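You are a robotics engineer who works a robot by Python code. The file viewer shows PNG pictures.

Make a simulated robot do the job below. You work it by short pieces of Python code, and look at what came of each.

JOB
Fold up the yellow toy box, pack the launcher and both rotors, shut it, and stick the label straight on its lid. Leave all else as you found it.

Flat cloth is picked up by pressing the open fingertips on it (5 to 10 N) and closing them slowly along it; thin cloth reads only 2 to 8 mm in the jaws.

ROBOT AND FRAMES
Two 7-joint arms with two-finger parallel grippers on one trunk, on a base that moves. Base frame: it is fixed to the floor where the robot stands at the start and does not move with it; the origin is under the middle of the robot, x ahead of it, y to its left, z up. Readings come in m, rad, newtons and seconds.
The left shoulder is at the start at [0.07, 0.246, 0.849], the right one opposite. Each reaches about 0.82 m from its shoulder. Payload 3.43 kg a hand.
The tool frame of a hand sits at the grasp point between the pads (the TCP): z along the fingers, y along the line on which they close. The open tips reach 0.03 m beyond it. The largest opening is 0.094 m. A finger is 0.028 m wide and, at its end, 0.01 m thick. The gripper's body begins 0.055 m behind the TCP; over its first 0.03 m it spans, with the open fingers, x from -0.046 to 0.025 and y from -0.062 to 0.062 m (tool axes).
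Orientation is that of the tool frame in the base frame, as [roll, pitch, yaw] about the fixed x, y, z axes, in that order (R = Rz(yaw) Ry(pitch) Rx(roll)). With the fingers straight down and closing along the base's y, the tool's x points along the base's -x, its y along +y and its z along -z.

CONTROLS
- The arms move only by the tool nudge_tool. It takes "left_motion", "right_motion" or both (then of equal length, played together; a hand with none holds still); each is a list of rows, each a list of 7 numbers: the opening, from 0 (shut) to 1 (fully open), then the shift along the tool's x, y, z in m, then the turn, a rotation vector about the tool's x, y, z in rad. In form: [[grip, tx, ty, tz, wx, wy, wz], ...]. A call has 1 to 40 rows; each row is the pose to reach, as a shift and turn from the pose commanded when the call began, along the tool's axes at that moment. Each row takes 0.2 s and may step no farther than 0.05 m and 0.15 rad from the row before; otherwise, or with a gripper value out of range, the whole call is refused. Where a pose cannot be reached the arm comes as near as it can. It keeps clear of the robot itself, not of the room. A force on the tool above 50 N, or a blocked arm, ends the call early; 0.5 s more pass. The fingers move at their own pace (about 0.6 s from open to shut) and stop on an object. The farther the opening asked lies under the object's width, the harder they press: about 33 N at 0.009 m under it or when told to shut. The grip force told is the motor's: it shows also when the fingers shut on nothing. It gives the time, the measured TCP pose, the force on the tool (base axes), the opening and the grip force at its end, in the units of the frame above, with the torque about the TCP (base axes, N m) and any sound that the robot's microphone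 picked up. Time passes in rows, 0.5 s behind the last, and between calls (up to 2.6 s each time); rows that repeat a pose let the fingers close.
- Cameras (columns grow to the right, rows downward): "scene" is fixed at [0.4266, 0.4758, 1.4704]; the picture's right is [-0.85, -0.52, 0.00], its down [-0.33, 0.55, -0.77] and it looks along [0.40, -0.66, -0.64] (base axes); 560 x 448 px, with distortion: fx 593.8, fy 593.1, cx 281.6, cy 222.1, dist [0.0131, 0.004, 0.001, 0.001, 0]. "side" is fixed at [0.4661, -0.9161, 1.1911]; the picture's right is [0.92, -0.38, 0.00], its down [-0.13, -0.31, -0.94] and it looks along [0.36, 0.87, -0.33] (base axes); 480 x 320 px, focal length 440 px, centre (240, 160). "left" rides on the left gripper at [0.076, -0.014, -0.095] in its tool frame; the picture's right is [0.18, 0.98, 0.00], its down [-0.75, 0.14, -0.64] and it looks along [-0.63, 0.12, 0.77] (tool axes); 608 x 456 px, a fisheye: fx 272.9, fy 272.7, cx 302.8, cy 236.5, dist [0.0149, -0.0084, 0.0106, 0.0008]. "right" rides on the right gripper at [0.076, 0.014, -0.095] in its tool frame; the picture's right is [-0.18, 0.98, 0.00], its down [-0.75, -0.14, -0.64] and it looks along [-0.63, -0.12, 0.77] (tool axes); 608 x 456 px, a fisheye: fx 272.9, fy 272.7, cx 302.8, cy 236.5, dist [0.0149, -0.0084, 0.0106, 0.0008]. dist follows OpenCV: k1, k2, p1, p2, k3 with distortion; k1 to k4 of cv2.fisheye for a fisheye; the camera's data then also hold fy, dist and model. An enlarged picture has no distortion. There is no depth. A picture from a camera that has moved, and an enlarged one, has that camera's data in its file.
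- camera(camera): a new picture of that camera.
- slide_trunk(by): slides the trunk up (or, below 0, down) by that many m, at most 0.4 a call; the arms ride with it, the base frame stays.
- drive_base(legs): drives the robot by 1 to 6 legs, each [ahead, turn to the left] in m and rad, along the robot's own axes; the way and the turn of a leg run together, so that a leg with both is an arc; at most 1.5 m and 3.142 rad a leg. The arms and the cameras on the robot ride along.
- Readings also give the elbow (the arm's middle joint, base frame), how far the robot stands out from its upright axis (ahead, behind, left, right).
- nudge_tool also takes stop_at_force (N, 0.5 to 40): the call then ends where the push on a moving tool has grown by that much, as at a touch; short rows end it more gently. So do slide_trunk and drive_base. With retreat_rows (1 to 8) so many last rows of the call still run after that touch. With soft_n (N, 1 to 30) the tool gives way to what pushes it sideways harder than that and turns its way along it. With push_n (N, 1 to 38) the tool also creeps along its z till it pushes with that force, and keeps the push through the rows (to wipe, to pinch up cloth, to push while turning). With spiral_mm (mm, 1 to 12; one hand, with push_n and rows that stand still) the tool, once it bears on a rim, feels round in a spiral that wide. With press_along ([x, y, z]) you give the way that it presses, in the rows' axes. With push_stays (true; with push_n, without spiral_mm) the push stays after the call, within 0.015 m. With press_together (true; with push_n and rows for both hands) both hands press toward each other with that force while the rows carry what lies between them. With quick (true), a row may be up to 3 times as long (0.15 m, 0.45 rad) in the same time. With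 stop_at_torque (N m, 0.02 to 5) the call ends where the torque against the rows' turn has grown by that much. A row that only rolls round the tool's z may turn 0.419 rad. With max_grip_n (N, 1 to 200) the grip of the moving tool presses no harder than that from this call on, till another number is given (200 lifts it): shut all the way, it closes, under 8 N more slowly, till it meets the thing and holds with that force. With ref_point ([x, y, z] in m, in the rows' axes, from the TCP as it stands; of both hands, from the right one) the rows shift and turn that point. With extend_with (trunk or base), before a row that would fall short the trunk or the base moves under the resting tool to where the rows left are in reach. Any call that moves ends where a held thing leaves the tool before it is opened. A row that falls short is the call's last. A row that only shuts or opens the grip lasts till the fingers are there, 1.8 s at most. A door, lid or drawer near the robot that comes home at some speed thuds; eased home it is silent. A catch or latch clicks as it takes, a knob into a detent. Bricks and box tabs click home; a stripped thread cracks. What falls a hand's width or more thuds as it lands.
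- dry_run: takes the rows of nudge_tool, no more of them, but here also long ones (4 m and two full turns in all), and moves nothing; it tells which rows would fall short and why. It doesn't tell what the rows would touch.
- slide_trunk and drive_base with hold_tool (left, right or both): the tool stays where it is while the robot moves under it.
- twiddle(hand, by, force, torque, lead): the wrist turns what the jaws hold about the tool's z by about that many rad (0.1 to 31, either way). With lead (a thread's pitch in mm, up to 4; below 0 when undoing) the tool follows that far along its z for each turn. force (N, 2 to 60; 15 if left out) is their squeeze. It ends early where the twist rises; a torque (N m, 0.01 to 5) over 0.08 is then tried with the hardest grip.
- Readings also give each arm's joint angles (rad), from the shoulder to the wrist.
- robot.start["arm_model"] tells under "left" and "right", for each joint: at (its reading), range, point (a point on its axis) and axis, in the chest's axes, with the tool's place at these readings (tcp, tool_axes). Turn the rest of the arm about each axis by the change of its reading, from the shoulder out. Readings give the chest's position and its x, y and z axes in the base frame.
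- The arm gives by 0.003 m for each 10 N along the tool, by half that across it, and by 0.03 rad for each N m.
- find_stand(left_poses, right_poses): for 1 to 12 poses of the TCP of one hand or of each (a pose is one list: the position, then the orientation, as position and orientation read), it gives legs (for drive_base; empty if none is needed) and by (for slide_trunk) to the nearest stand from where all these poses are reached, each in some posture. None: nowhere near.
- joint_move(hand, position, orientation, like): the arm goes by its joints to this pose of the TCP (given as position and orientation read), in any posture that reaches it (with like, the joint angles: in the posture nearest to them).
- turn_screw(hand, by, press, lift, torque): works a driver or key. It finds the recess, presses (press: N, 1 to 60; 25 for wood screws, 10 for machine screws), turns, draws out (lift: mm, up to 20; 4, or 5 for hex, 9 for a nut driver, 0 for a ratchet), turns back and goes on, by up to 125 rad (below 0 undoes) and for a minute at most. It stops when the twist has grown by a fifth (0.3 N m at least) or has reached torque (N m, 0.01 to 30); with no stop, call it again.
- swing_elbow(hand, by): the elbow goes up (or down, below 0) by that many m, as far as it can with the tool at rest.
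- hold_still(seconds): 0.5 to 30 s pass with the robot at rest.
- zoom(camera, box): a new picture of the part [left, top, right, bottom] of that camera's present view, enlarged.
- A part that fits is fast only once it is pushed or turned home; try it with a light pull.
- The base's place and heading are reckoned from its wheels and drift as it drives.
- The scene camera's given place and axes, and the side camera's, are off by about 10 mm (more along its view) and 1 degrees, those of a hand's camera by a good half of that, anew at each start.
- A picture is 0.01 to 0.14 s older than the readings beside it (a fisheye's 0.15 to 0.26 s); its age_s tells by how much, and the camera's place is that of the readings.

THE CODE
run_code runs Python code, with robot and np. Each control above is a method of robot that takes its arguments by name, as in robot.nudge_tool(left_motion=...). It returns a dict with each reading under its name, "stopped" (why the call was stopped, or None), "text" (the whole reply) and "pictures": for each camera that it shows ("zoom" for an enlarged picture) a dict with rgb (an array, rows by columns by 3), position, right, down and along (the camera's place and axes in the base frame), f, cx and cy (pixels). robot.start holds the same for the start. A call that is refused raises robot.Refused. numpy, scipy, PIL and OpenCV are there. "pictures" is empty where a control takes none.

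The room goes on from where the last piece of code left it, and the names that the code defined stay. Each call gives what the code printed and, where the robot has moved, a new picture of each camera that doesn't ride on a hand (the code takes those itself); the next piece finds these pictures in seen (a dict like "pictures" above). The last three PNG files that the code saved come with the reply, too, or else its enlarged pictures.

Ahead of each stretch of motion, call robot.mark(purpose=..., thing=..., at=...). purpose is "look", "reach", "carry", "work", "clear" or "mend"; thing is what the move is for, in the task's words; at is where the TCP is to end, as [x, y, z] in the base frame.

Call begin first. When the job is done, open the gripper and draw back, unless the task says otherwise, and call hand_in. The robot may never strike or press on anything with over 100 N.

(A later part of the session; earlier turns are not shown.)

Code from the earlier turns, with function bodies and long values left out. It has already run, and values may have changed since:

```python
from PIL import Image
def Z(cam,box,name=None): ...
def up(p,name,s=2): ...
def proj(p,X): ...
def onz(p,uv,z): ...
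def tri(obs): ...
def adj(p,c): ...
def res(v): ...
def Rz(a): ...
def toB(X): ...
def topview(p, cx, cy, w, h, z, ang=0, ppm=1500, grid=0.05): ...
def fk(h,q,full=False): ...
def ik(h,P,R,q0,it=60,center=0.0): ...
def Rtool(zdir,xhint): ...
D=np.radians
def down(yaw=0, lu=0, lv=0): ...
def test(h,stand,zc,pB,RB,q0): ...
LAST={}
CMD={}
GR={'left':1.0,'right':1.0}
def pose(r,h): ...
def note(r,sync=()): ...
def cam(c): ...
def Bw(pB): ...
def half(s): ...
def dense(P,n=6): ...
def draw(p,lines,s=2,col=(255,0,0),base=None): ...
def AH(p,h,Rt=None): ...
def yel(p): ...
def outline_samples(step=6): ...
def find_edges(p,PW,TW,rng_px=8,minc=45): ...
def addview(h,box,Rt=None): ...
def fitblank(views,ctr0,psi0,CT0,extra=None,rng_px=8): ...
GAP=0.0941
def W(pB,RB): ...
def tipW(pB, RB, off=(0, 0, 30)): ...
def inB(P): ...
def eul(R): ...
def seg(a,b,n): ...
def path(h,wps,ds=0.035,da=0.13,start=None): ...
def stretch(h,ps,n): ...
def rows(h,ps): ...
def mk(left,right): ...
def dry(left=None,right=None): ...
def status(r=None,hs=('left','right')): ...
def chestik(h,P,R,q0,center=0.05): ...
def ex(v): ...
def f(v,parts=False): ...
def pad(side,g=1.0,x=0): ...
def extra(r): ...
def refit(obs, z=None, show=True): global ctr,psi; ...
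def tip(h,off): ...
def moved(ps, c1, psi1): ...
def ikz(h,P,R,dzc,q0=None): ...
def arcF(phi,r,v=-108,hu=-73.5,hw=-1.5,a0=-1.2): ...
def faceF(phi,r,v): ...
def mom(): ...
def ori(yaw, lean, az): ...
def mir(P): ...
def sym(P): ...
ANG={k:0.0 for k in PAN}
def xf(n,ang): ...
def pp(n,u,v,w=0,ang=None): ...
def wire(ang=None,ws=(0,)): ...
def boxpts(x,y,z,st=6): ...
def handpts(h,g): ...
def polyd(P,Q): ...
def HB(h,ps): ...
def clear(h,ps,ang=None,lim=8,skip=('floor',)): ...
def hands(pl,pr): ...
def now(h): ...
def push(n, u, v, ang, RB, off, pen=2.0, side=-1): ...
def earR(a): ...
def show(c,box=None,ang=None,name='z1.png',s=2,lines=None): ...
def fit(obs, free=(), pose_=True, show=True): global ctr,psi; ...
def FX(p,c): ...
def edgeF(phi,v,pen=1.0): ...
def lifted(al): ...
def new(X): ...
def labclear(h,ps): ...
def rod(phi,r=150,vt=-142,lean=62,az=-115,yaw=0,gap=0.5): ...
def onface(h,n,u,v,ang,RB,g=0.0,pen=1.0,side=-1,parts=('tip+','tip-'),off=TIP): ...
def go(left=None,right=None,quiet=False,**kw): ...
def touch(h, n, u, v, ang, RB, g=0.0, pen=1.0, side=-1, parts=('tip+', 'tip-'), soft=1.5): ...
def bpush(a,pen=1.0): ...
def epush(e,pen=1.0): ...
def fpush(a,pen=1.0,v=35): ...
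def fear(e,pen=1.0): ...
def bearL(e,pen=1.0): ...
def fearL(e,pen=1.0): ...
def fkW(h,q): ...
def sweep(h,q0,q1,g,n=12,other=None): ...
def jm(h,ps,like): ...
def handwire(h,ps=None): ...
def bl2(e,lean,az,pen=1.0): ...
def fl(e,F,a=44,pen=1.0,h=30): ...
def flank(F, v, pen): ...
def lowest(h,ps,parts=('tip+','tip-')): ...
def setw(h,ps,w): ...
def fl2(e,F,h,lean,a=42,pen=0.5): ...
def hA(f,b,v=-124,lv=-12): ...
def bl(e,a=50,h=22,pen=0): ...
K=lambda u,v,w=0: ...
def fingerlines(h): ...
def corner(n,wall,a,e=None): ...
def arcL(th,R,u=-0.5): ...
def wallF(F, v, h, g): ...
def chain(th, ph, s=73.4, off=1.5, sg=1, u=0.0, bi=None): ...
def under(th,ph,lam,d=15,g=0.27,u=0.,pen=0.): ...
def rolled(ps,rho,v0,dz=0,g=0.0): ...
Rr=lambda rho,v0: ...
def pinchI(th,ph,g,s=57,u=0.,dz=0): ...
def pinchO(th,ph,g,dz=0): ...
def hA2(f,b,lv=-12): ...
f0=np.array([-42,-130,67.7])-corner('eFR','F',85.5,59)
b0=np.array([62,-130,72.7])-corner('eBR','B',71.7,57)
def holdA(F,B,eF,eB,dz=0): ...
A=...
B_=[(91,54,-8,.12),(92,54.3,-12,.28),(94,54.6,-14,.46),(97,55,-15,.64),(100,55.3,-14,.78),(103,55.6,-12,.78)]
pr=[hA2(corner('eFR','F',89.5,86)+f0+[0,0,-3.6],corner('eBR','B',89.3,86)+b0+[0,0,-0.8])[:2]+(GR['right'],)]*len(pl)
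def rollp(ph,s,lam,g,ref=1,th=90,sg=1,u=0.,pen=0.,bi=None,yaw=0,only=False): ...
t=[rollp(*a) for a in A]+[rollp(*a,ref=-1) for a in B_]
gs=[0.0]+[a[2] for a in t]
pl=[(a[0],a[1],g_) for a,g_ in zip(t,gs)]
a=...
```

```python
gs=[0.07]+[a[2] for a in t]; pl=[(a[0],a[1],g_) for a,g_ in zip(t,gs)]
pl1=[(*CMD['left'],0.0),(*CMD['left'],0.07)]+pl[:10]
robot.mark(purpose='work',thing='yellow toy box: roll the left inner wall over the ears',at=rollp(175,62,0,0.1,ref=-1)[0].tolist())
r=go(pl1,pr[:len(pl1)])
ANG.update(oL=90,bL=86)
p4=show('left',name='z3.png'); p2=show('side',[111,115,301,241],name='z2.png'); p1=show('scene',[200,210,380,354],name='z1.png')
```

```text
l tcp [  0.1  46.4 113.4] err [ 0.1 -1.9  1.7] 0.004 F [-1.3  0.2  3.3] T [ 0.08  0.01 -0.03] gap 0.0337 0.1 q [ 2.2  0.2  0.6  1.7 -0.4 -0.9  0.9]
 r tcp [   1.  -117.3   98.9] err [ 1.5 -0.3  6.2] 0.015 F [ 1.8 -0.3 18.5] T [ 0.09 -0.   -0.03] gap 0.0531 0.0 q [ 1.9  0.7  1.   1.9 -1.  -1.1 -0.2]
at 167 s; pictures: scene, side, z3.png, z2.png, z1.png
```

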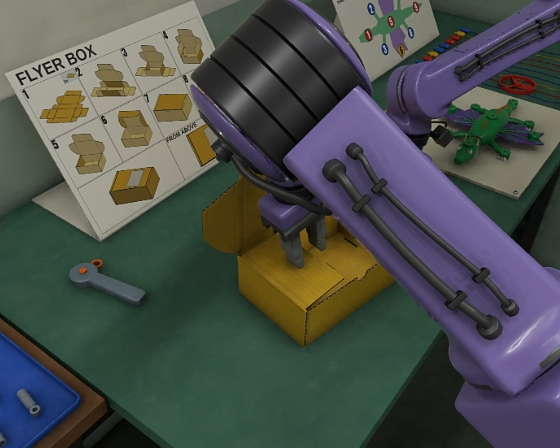

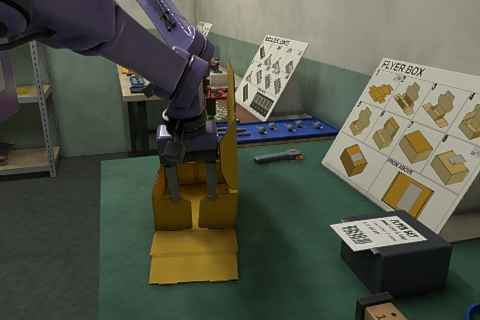

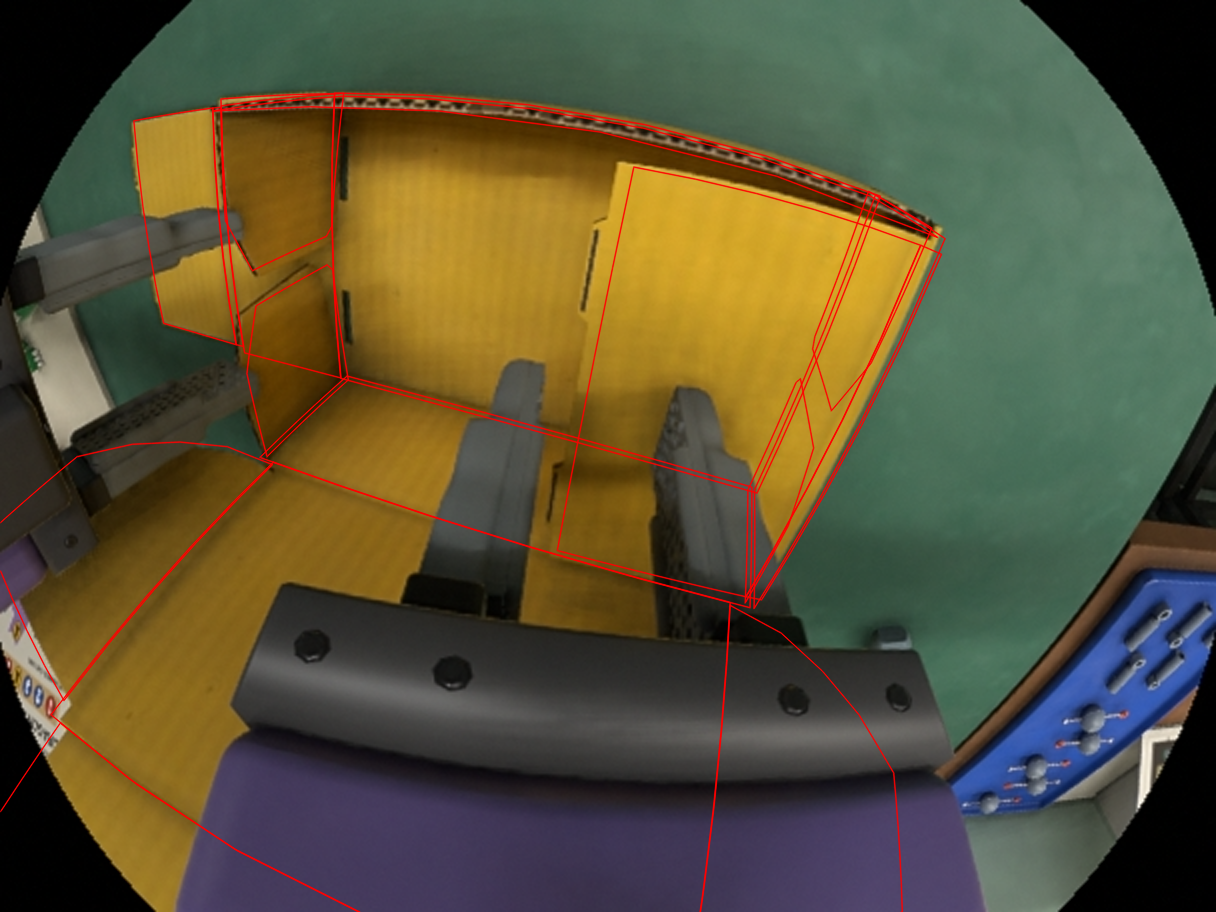

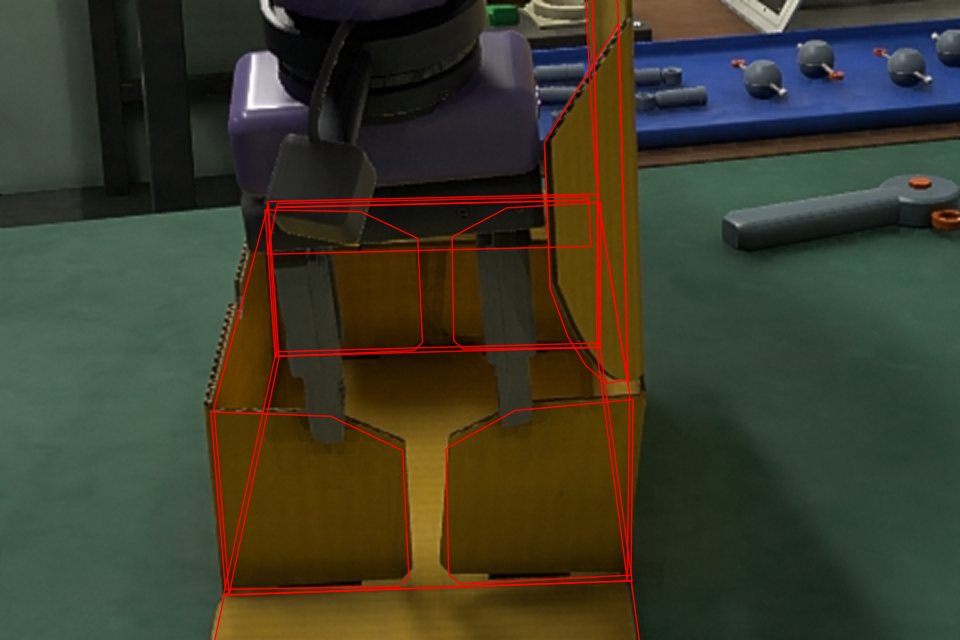

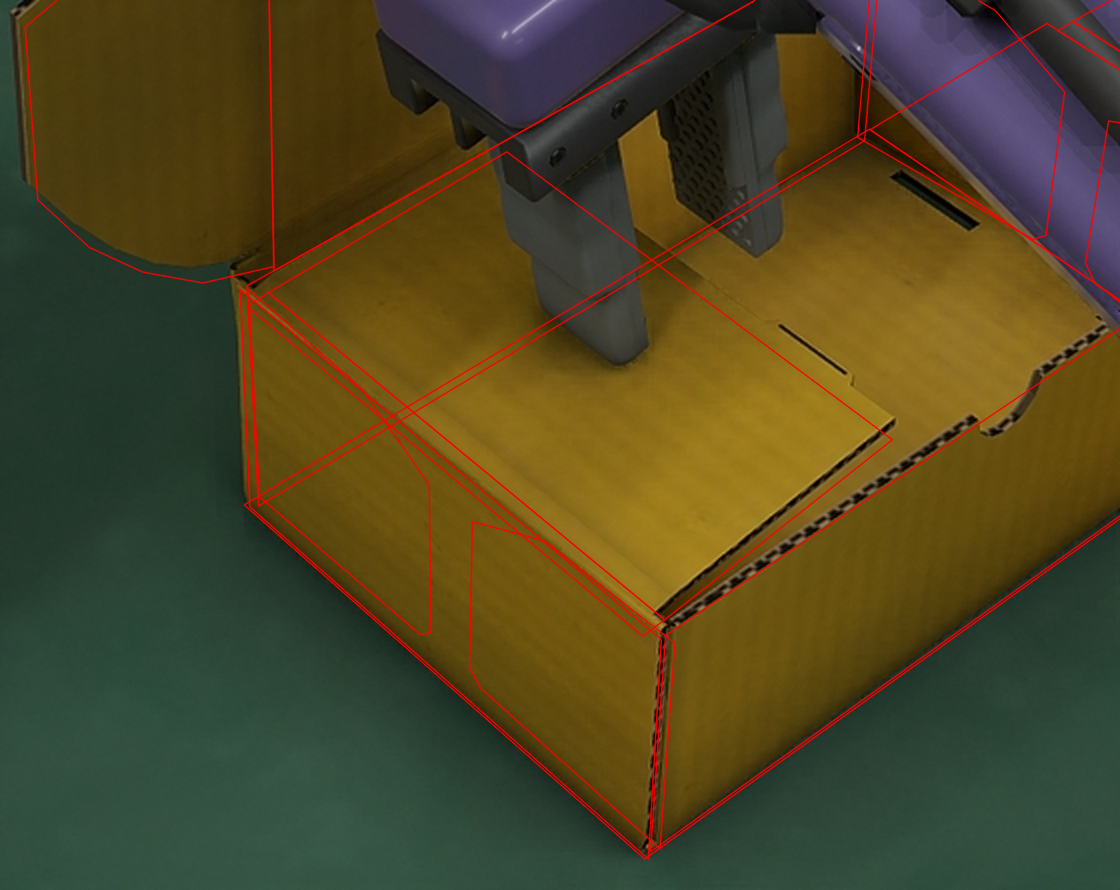

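```python
def rollB(ph,s,lam,vout=119.,sg=1,u=0.,th=90,pen=0.,yaw=0):
    bi=max(0,ph-105); p=chain(th,ph,s=s,bi=bi); g=(vout-p[1])/np.cos(D(lam))/(GAP*1000)
    return rollp(ph,s,lam,float(g),ref=-1,sg=sg,u=u,th=th,bi=bi,only=True,pen=pen,yaw=yaw)
C=[(110,56,-9,123),(118,56.5,-6,121),(126,57.2,-3,120),(134,58,-1,119),(141,58.7,0,118.5),(147,59.4,0,118),(152,60,0,118)]
t2=t[10:]+[rollB(*c) for c in C]
gs=[GR['left']]+[a[2] for a in t2]; pl2=[(a[0],a[1],g_) for a,g_ in zip(t2+[t2[-1]],gs)]
for a in t2[9:]: print(inB(a[0]).round(0),round(a[2],3),'in',inB(a[0]+a[1]@np.array(pad(-1,a[2]))/1000).round(0),'out',inB(a[0]+a[1]@np.array(pad(1,a[2]))/1000).round(0),clear('left',a,{'oL':90},lim=6,skip=('floor','iL','bL')))
dry(pl2)
r=go(pl2)
ANG.update(bL=105,iL=47)
print(tip('left',pad(-1,LAST['left_finger_gap']/GAP)),tip('left',pad(1,LAST['left_finger_gap']/GAP)))
p4=show('left',name='z3.png'); p2=show('side',[111,115,301,241],name='z2.png',lines=[]); p1=show('scene',[200,210,380,354],name='z1.png',lines=[])
```

```text
[-0. 81. 97.] 0.78 in [-0. 51. 60.] out [ -0. 123.  75.] {}
[ 0. 83. 88.] 0.758 in [-0. 53. 53.] out [  0. 123.  64.] {}
[-0. 85. 79.] 0.704 in [-0. 55. 46.] out [ -0. 121.  53.] {'tip+:oL': 5.5, 'fin+:oL': 5.5}
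[-0. 88. 70.] 0.654 in [ 0. 59. 38.] out [  0. 120.  42.] {'tip+:oL': 5.3, 'fin+:oL': 5.0}
[-0. 90. 62.] 0.596 in [-0. 63. 32.] out [ -0. 119.  33.] {'tip+:oL': 5.1, 'fin+:oL': 4.8}
[-0. 93. 56.] 0.541 in [-0. 68. 26.] out [ -0. 118.  26.] {'tip+:oL': 5.0, 'fin+:oL': 5.0}
[ 0. 95. 52.] 0.488 in [-0. 72. 22.] out [  0. 118.  22.] {'tip+:oL': 4.5, 'fin+:oL': 4.5}
[-0. 97. 49.] 0.444 in [ 0. 76. 19.] out [ -0. 118.  19.] {'tip+:oL': 4.5, 'fin+:oL': 4.5}
DRY 18 every row is in reach
 >> stopped in row 17 (left hand): the force on the tool passed its limit at 54 N (the readings are from after the stop); the commanded pose is now the measured one | stops so far: 1, the hardest at 54 N
 l tcp [ 3.6 90.9 77.3] err [0. 0. 0.] 0.0 F [-2.1  0.8  7.4] T [0.09 0.09 0.07] gap 0.0463 2.5 q [ 2.2  0.1  0.5  1.7 -0.5 -0.9  1. ]
 r tcp [   2.8 -116.5   99.4] err [0. 0. 0.] 0.0 F [-0.7 -0.5  5.6] T [ 0.02  0.11 -0.02] gap 0.054 0.0 q [ 2.   0.7  1.   1.9 -1.  -1.1 -0.2]
[ 3.7883 68.8232 46.4737] [  3.7332 115.0922  48.1675]
at 171 s; hardest force stop 54 N; pictures: scene, side, z3.png, z2.png, z1.png
```

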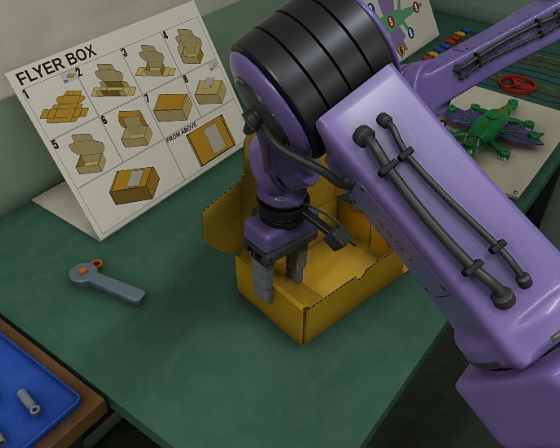

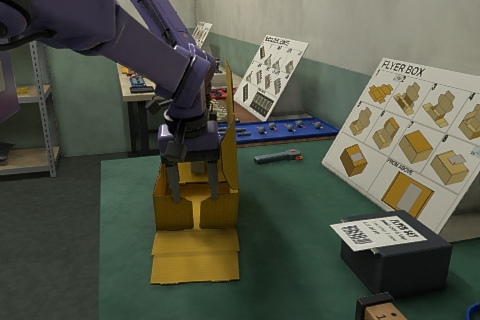

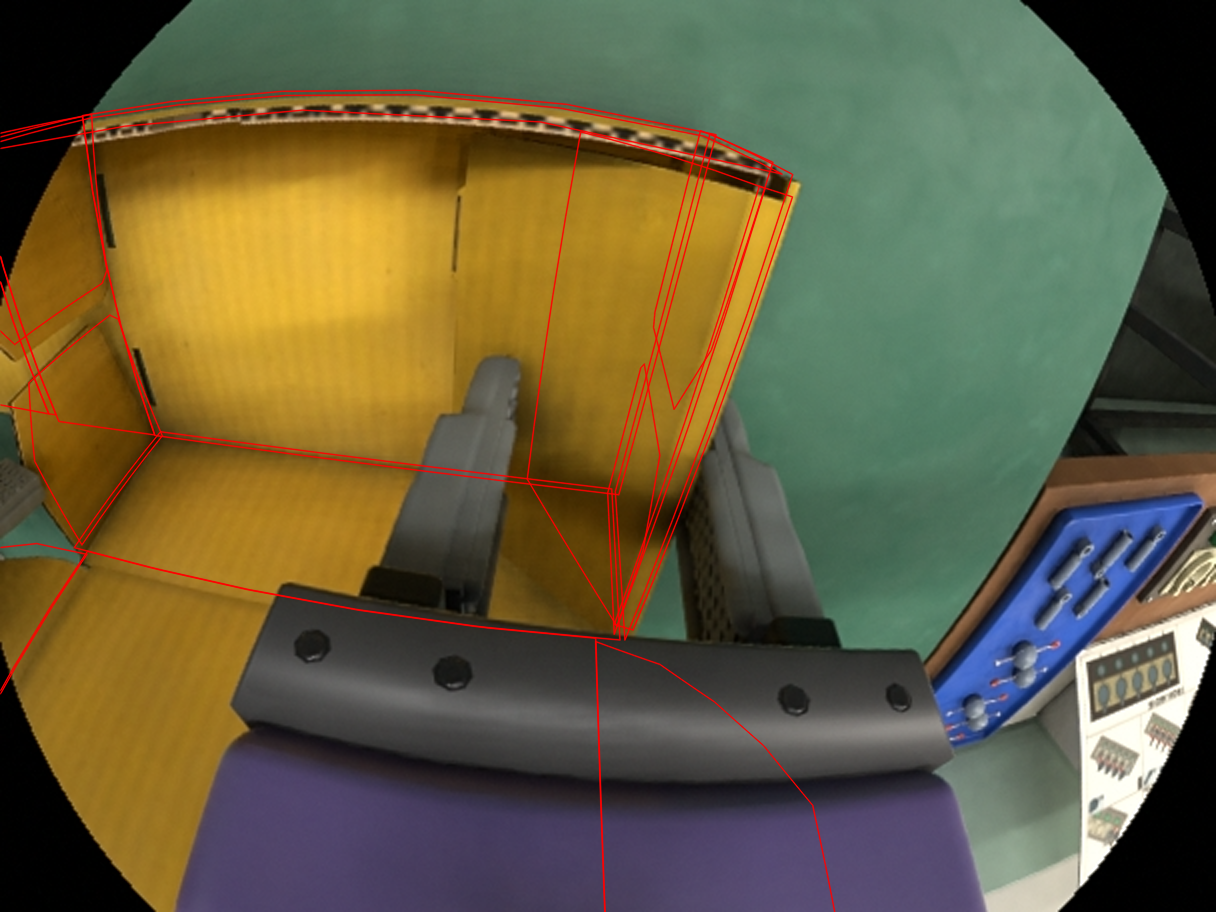

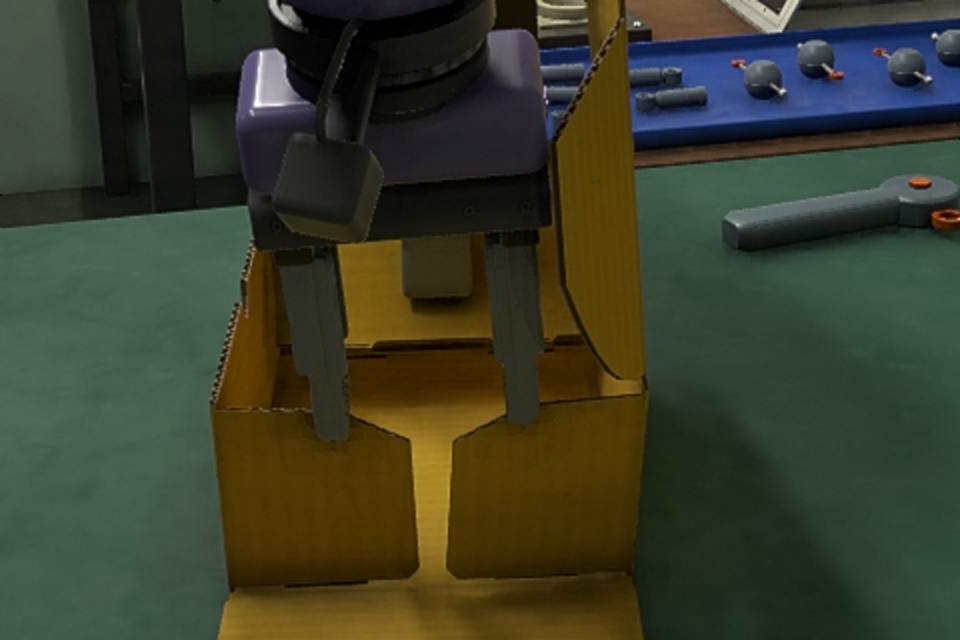

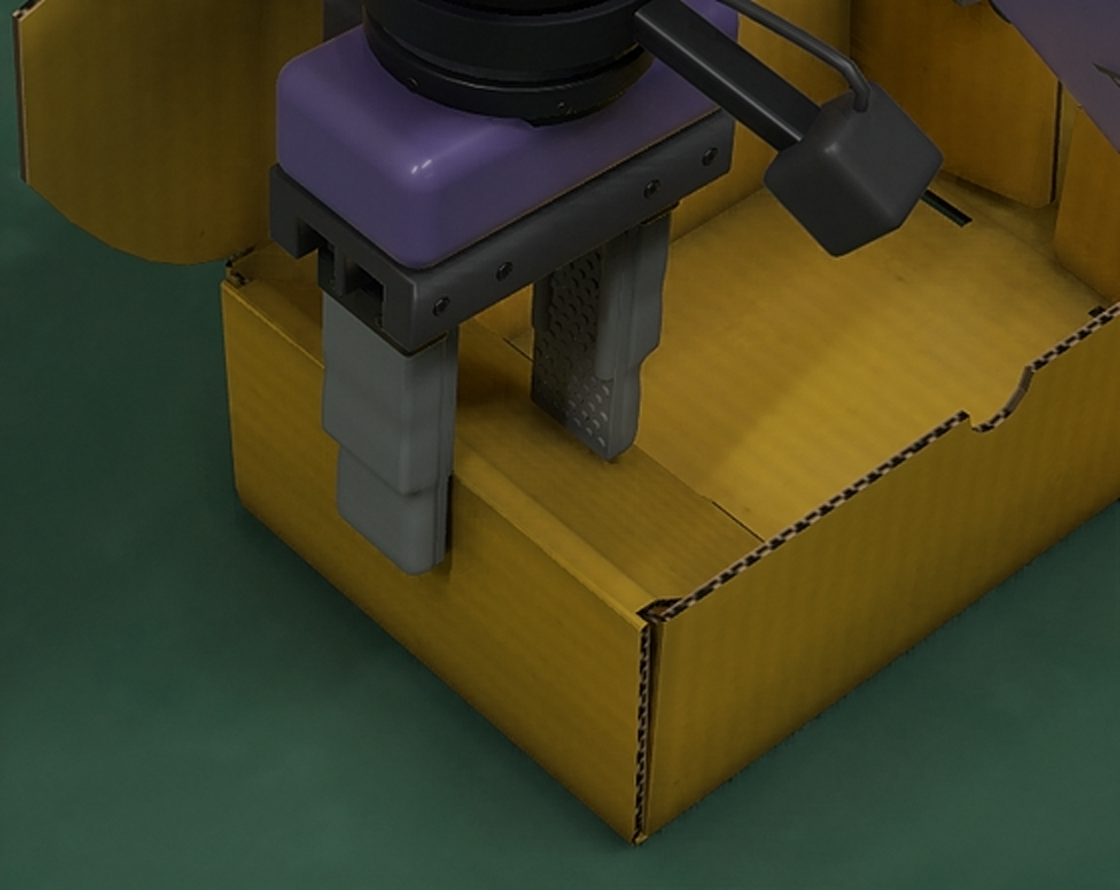

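```python
ANG.update(bL=90,iL=38)
obs=[(p4,'floor',K(73.3,-108.7),(163,440)),(p4,'floor',K(-23.5,-104),(112,248)),(p4,'floor',K(-52,-104),(100,175)),(p4,'floor',K(23.5,-104),(137,350)),(p4,'floor',K(52,-104),(152,405)),(p4,'oL',K(-73,186,-3),(800,183)),(p4,'iL',K(-66,265.9,-3),(468,138)),
(p2,'floor',K(-73.3,-112),(231,592)),(p2,'floor',K(73.3,-112),(633,574)),(p2,'F',K(-146.8,-108.7,-1.5),(214,406)),(p2,'B',K(147.6,-108.7,-1.5),(644,394))]
fit(obs,['oL','iL','F','B'])
Image.fromarray(draw(p4,wire())).save('z3.png'); Image.fromarray(draw(p2,wire())).save('z2.png'); Image.fromarray(draw(p1,wire())).save('z1.png')
status(); g=LAST['left_finger_gap']/GAP; print(tip('left',pad(-1,g)),tip('left',pad(1,g)))
a=Z('scene',[285,290,335,330]); up(a,'z0.png',2)
```

```text
shift [ 1.9 -0.2  0. ] turn 0.18 {'oL': 90.5, 'iL': 36.6, 'F': 89.0, 'B': 88.2} res(mm) [-0.7 -0.1  1.3 -1.   1.4 -0.1  0.9 -0.4  1.4 -0.4 -0.1  0.8 -0.1 -1.7 -0.5  1.4  2.1  2.7  0.   0.8 -0.  -0.4]
 l tcp [ 2.  91.  77.3] err [0. 0. 0.] 0.0 F [-2.1  0.8  7.4] T [0.09 0.09 0.07] gap 0.0463 2.5 q [ 2.2  0.1  0.5  1.7 -0.5 -0.9  1. ]
 r tcp [   0.5 -116.4   99.4] err [0. 0. 0.] 0.0 F [-0.7 -0.5  5.6] T [ 0.02  0.11 -0.02] gap 0.054 0.0 q [ 2.   0.7  1.   1.9 -1.  -1.1 -0.2]
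[ 2.1071 68.981  46.4737] [  2.195  115.25    48.1675]
at 171 s; pictures: z2.png, z1.png, z0.png
```

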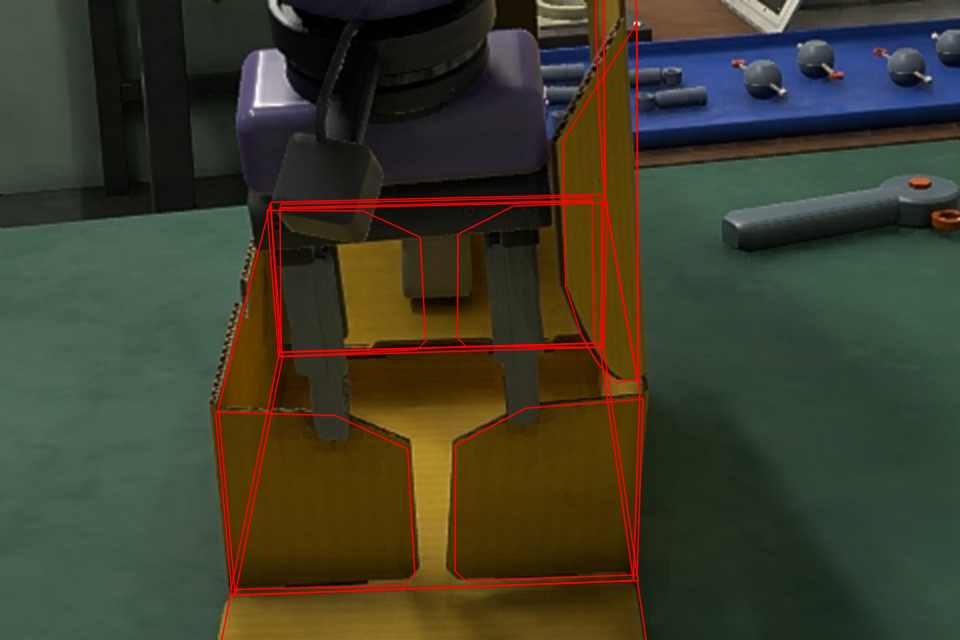

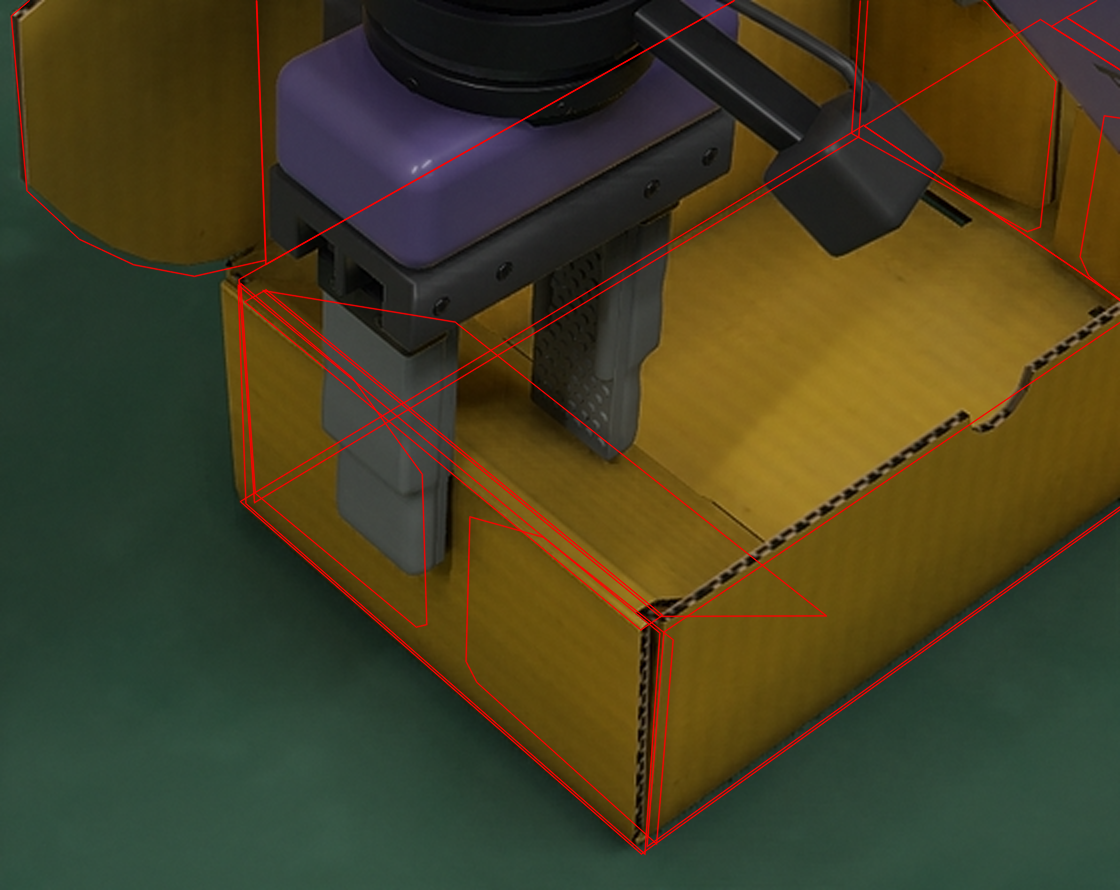

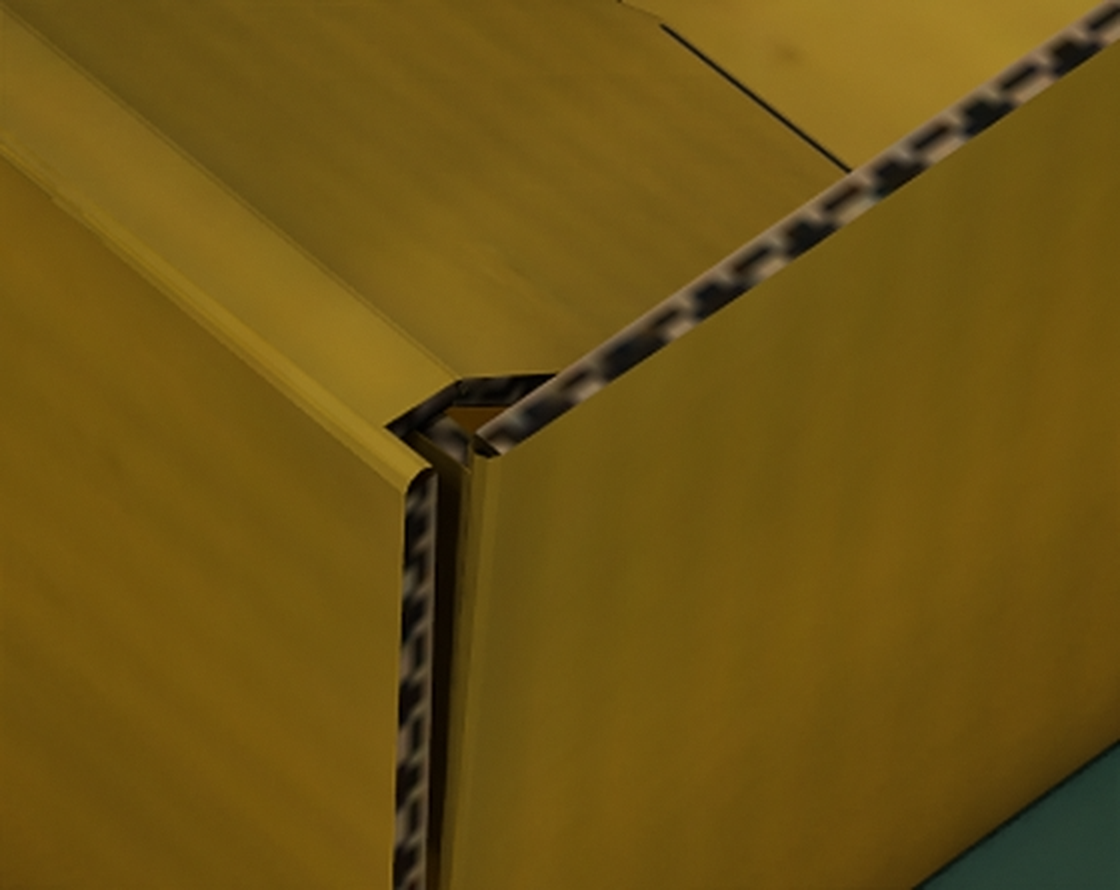

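```python
def ast(vin,w,vout,lam=0,sg=1,u=0.,yaw=0):
    g=(vout-vin)/np.cos(D(lam))/(GAP*1000); ys=sg*(1 if abs(yaw)<90 else -1)
    return (*tipW((u,sg*vin,w),down(yaw,0,sg*lam),pad(-ys,g)),float(g))
t=[ast(68,47.5,122,u=1),ast(66,44,128,u=1),ast(66.5,38,129),ast(68.5,31,129),ast(72,25,127),ast(76,20,124),ast(79,17.5,122)]
gs=[t[0][2],t[1][2]]+[a[2] for a in t[1:]]; pl=[(a[0],a[1],g_) for a,g_ in zip(t+[t[-1]],gs)]
print([round(a[2],3) for a in pl])
pr=[(CMD['right'][0]+[0,0,-0.004],CMD['right'][1],GR['right'])]*len(pl)
robot.mark(purpose='work',thing='yellow toy box: roll the left inner wall down to its slots',at=ast(103,14,114)[0].tolist())
r=go(pl,pr,stop_at_force=25) if False else go(pl[:4],pr[:4])
g=LAST['left_finger_gap']/GAP; print(tip('left',pad(-1,g)),tip('left',pad(1,g)))
if not r['stopped'] and LAST['left_wrist_force'][2]<8:
    r=go(pl[4:]); g=LAST['left_finger_gap']/GAP; print(tip('left',pad(-1,g)),tip('left',pad(1,g)))
ANG.update(iL=64)
p4=show('left',name='z3.png'); p2=show('side',[151,145,251,211],name='z2.png',lines=[]); p1=show('scene',[220,240,350,344],name='z1.png',lines=[])
```

```text
[0.574, 0.659, 0.659, 0.664, 0.643, 0.584, 0.51, 0.457]
 >> None | stops so far: 1, the hardest at 54 N
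 l tcp [-0.8 98.8 60. ] err [-0.8  0.  -1. ] 0.011 F [-0.4 -2.2  1. ] T [-0.07  0.01  0.03] gap 0.062 1.4 q [ 2.2  0.1  0.5  1.7 -0.5 -0.8  1. ]
 r tcp [   0.5 -116.7   98.8] err [-0.  -0.3  3.4] 0.006 F [-1.3 -2.3 13.4] T [-0.    0.1  -0.01] gap 0.0528 0.1 q [ 1.9  0.7  1.   1.9 -1.  -1.1 -0.2]
[-0.6818 67.4355 30.3303] [ -0.6098 129.432   29.6736]
 >> None | stops so far: 1, the hardest at 54 N
 l tcp [ 0.3 99.7 44.1] err [ 0.3 -0.8 -3.4] 0.012 F [ 0.8 -1.9  0.7] T [-0.04 -0.01  0.03] gap 0.0428 0.7 q [ 2.2  0.1  0.5  1.7 -0.6 -0.8  1. ]
 r tcp [   0.5 -116.6   98.8] err [-0.  -0.2  3.4] 0.006 F [-1.5 -2.6 12.1] T [ 0.03  0.09 -0.08] gap 0.0528 0.1 q [ 1.9  0.7  1.   1.9 -1.  -1.1 -0.2]
[ 0.3251 77.9791 14.3501] [  0.2446 120.7761  13.8539]
at 174 s; pictures: scene, side, z3.png, z2.png, z1.png
```

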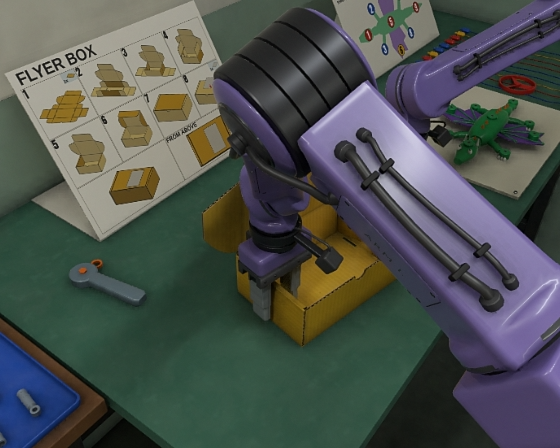

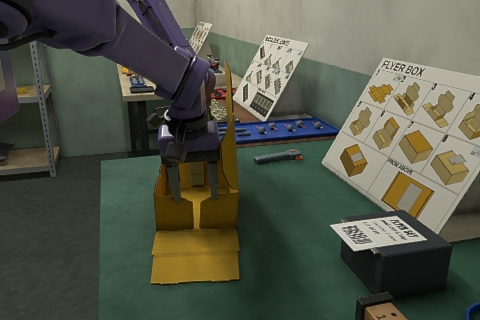

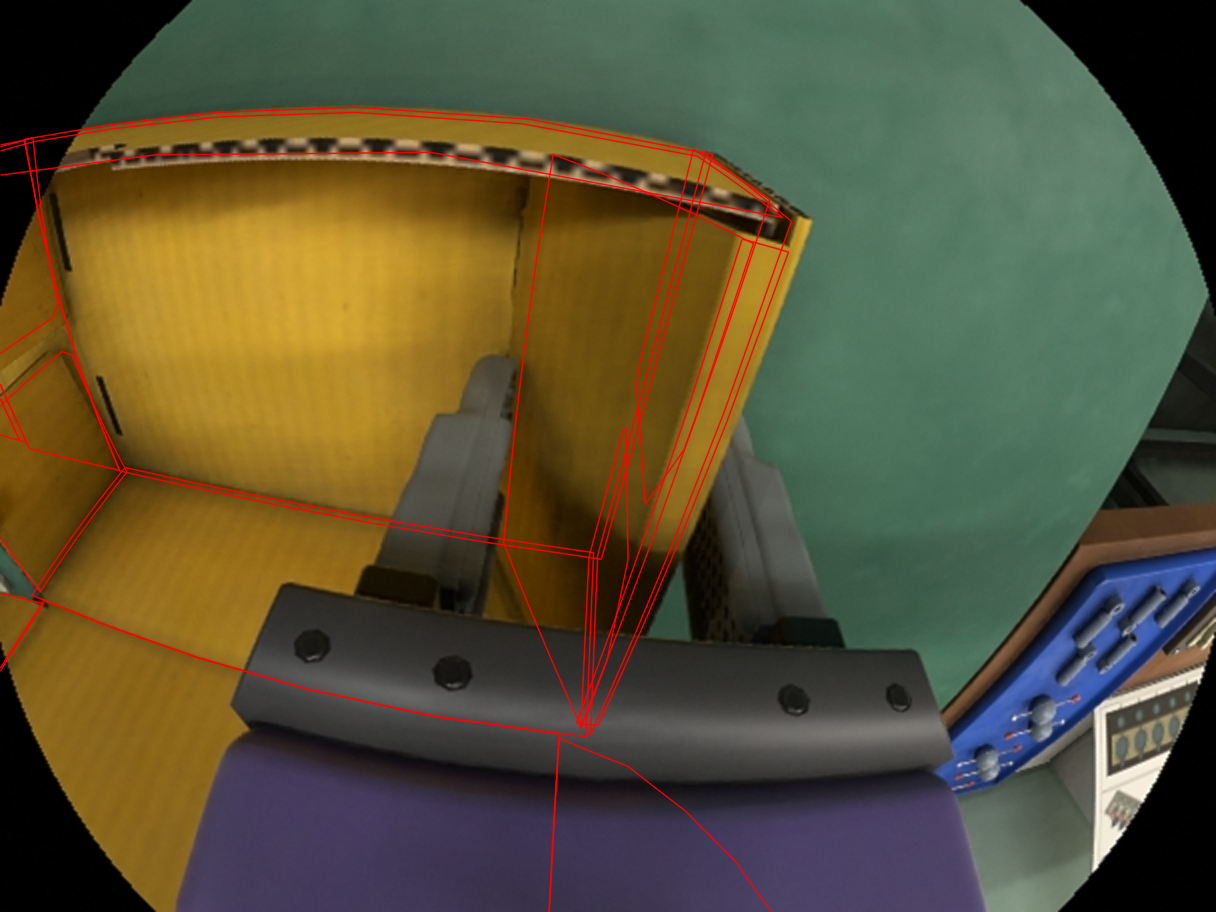

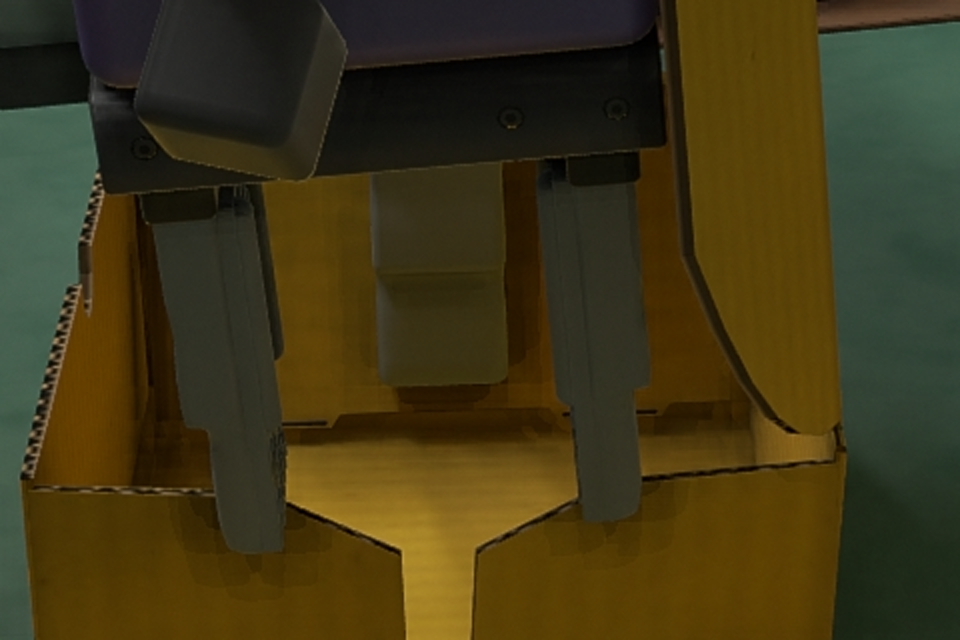

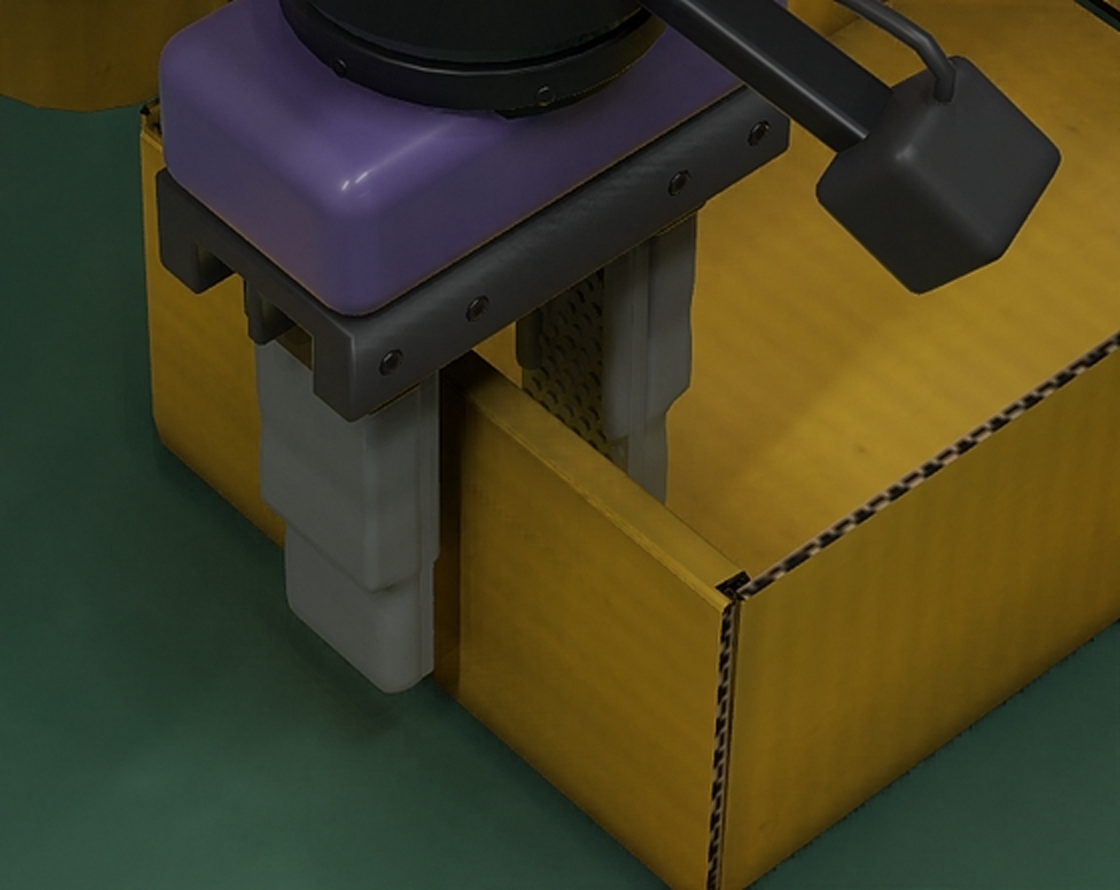

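```python
def step(ts,right=None,**kw):
    gs=[GR['left']]+[a[2] for a in ts]; pl=[(a[0],a[1],g_) for a,g_ in zip(ts+[ts[-1]],gs)]
    r=go(pl,right,**kw); g=LAST['left_finger_gap']/GAP; print('   in',tip('left',pad(-1,g)).round(1),'out',tip('left',pad(1,g)).round(1)); return r
r=step([ast(84,17.5,119.5),ast(89,17.3,117.8),ast(93,17,117.3)])
p4=show('left',name='z3.png',lines=[]); p2=show('side',[151,145,251,211],name='z2.png',lines=[]); p1=show('scene',[280,285,340,355],name='z1.png',lines=[])
```

```text
>> None | stops so far: 1, the hardest at 54 N
 l tcp [  0.2 103.4  44.6] err [ 0.2 -1.8 -2.4] 0.022 F [ 0.4 -5.1  4.3] T [-0.35  0.07  0.03] gap 0.0272 8.4 q [ 2.2  0.1  0.5  1.7 -0.6 -0.8  0.9]
 r tcp [   0.8 -116.6   98.8] err [ 0.3 -0.2  3.4] 0.01 F [ 0.  -0.7 12.1] T [ 0.09  0.06 -0.06] gap 0.0533 0.0 q [ 1.9  0.7  1.   1.9 -1.  -1.1 -0.2]
   in [ 0.4 89.1 14.9] out [  0.4 116.3  14.3]
at 176 s; pictures: scene, side, z3.png, z2.png, z1.png
```

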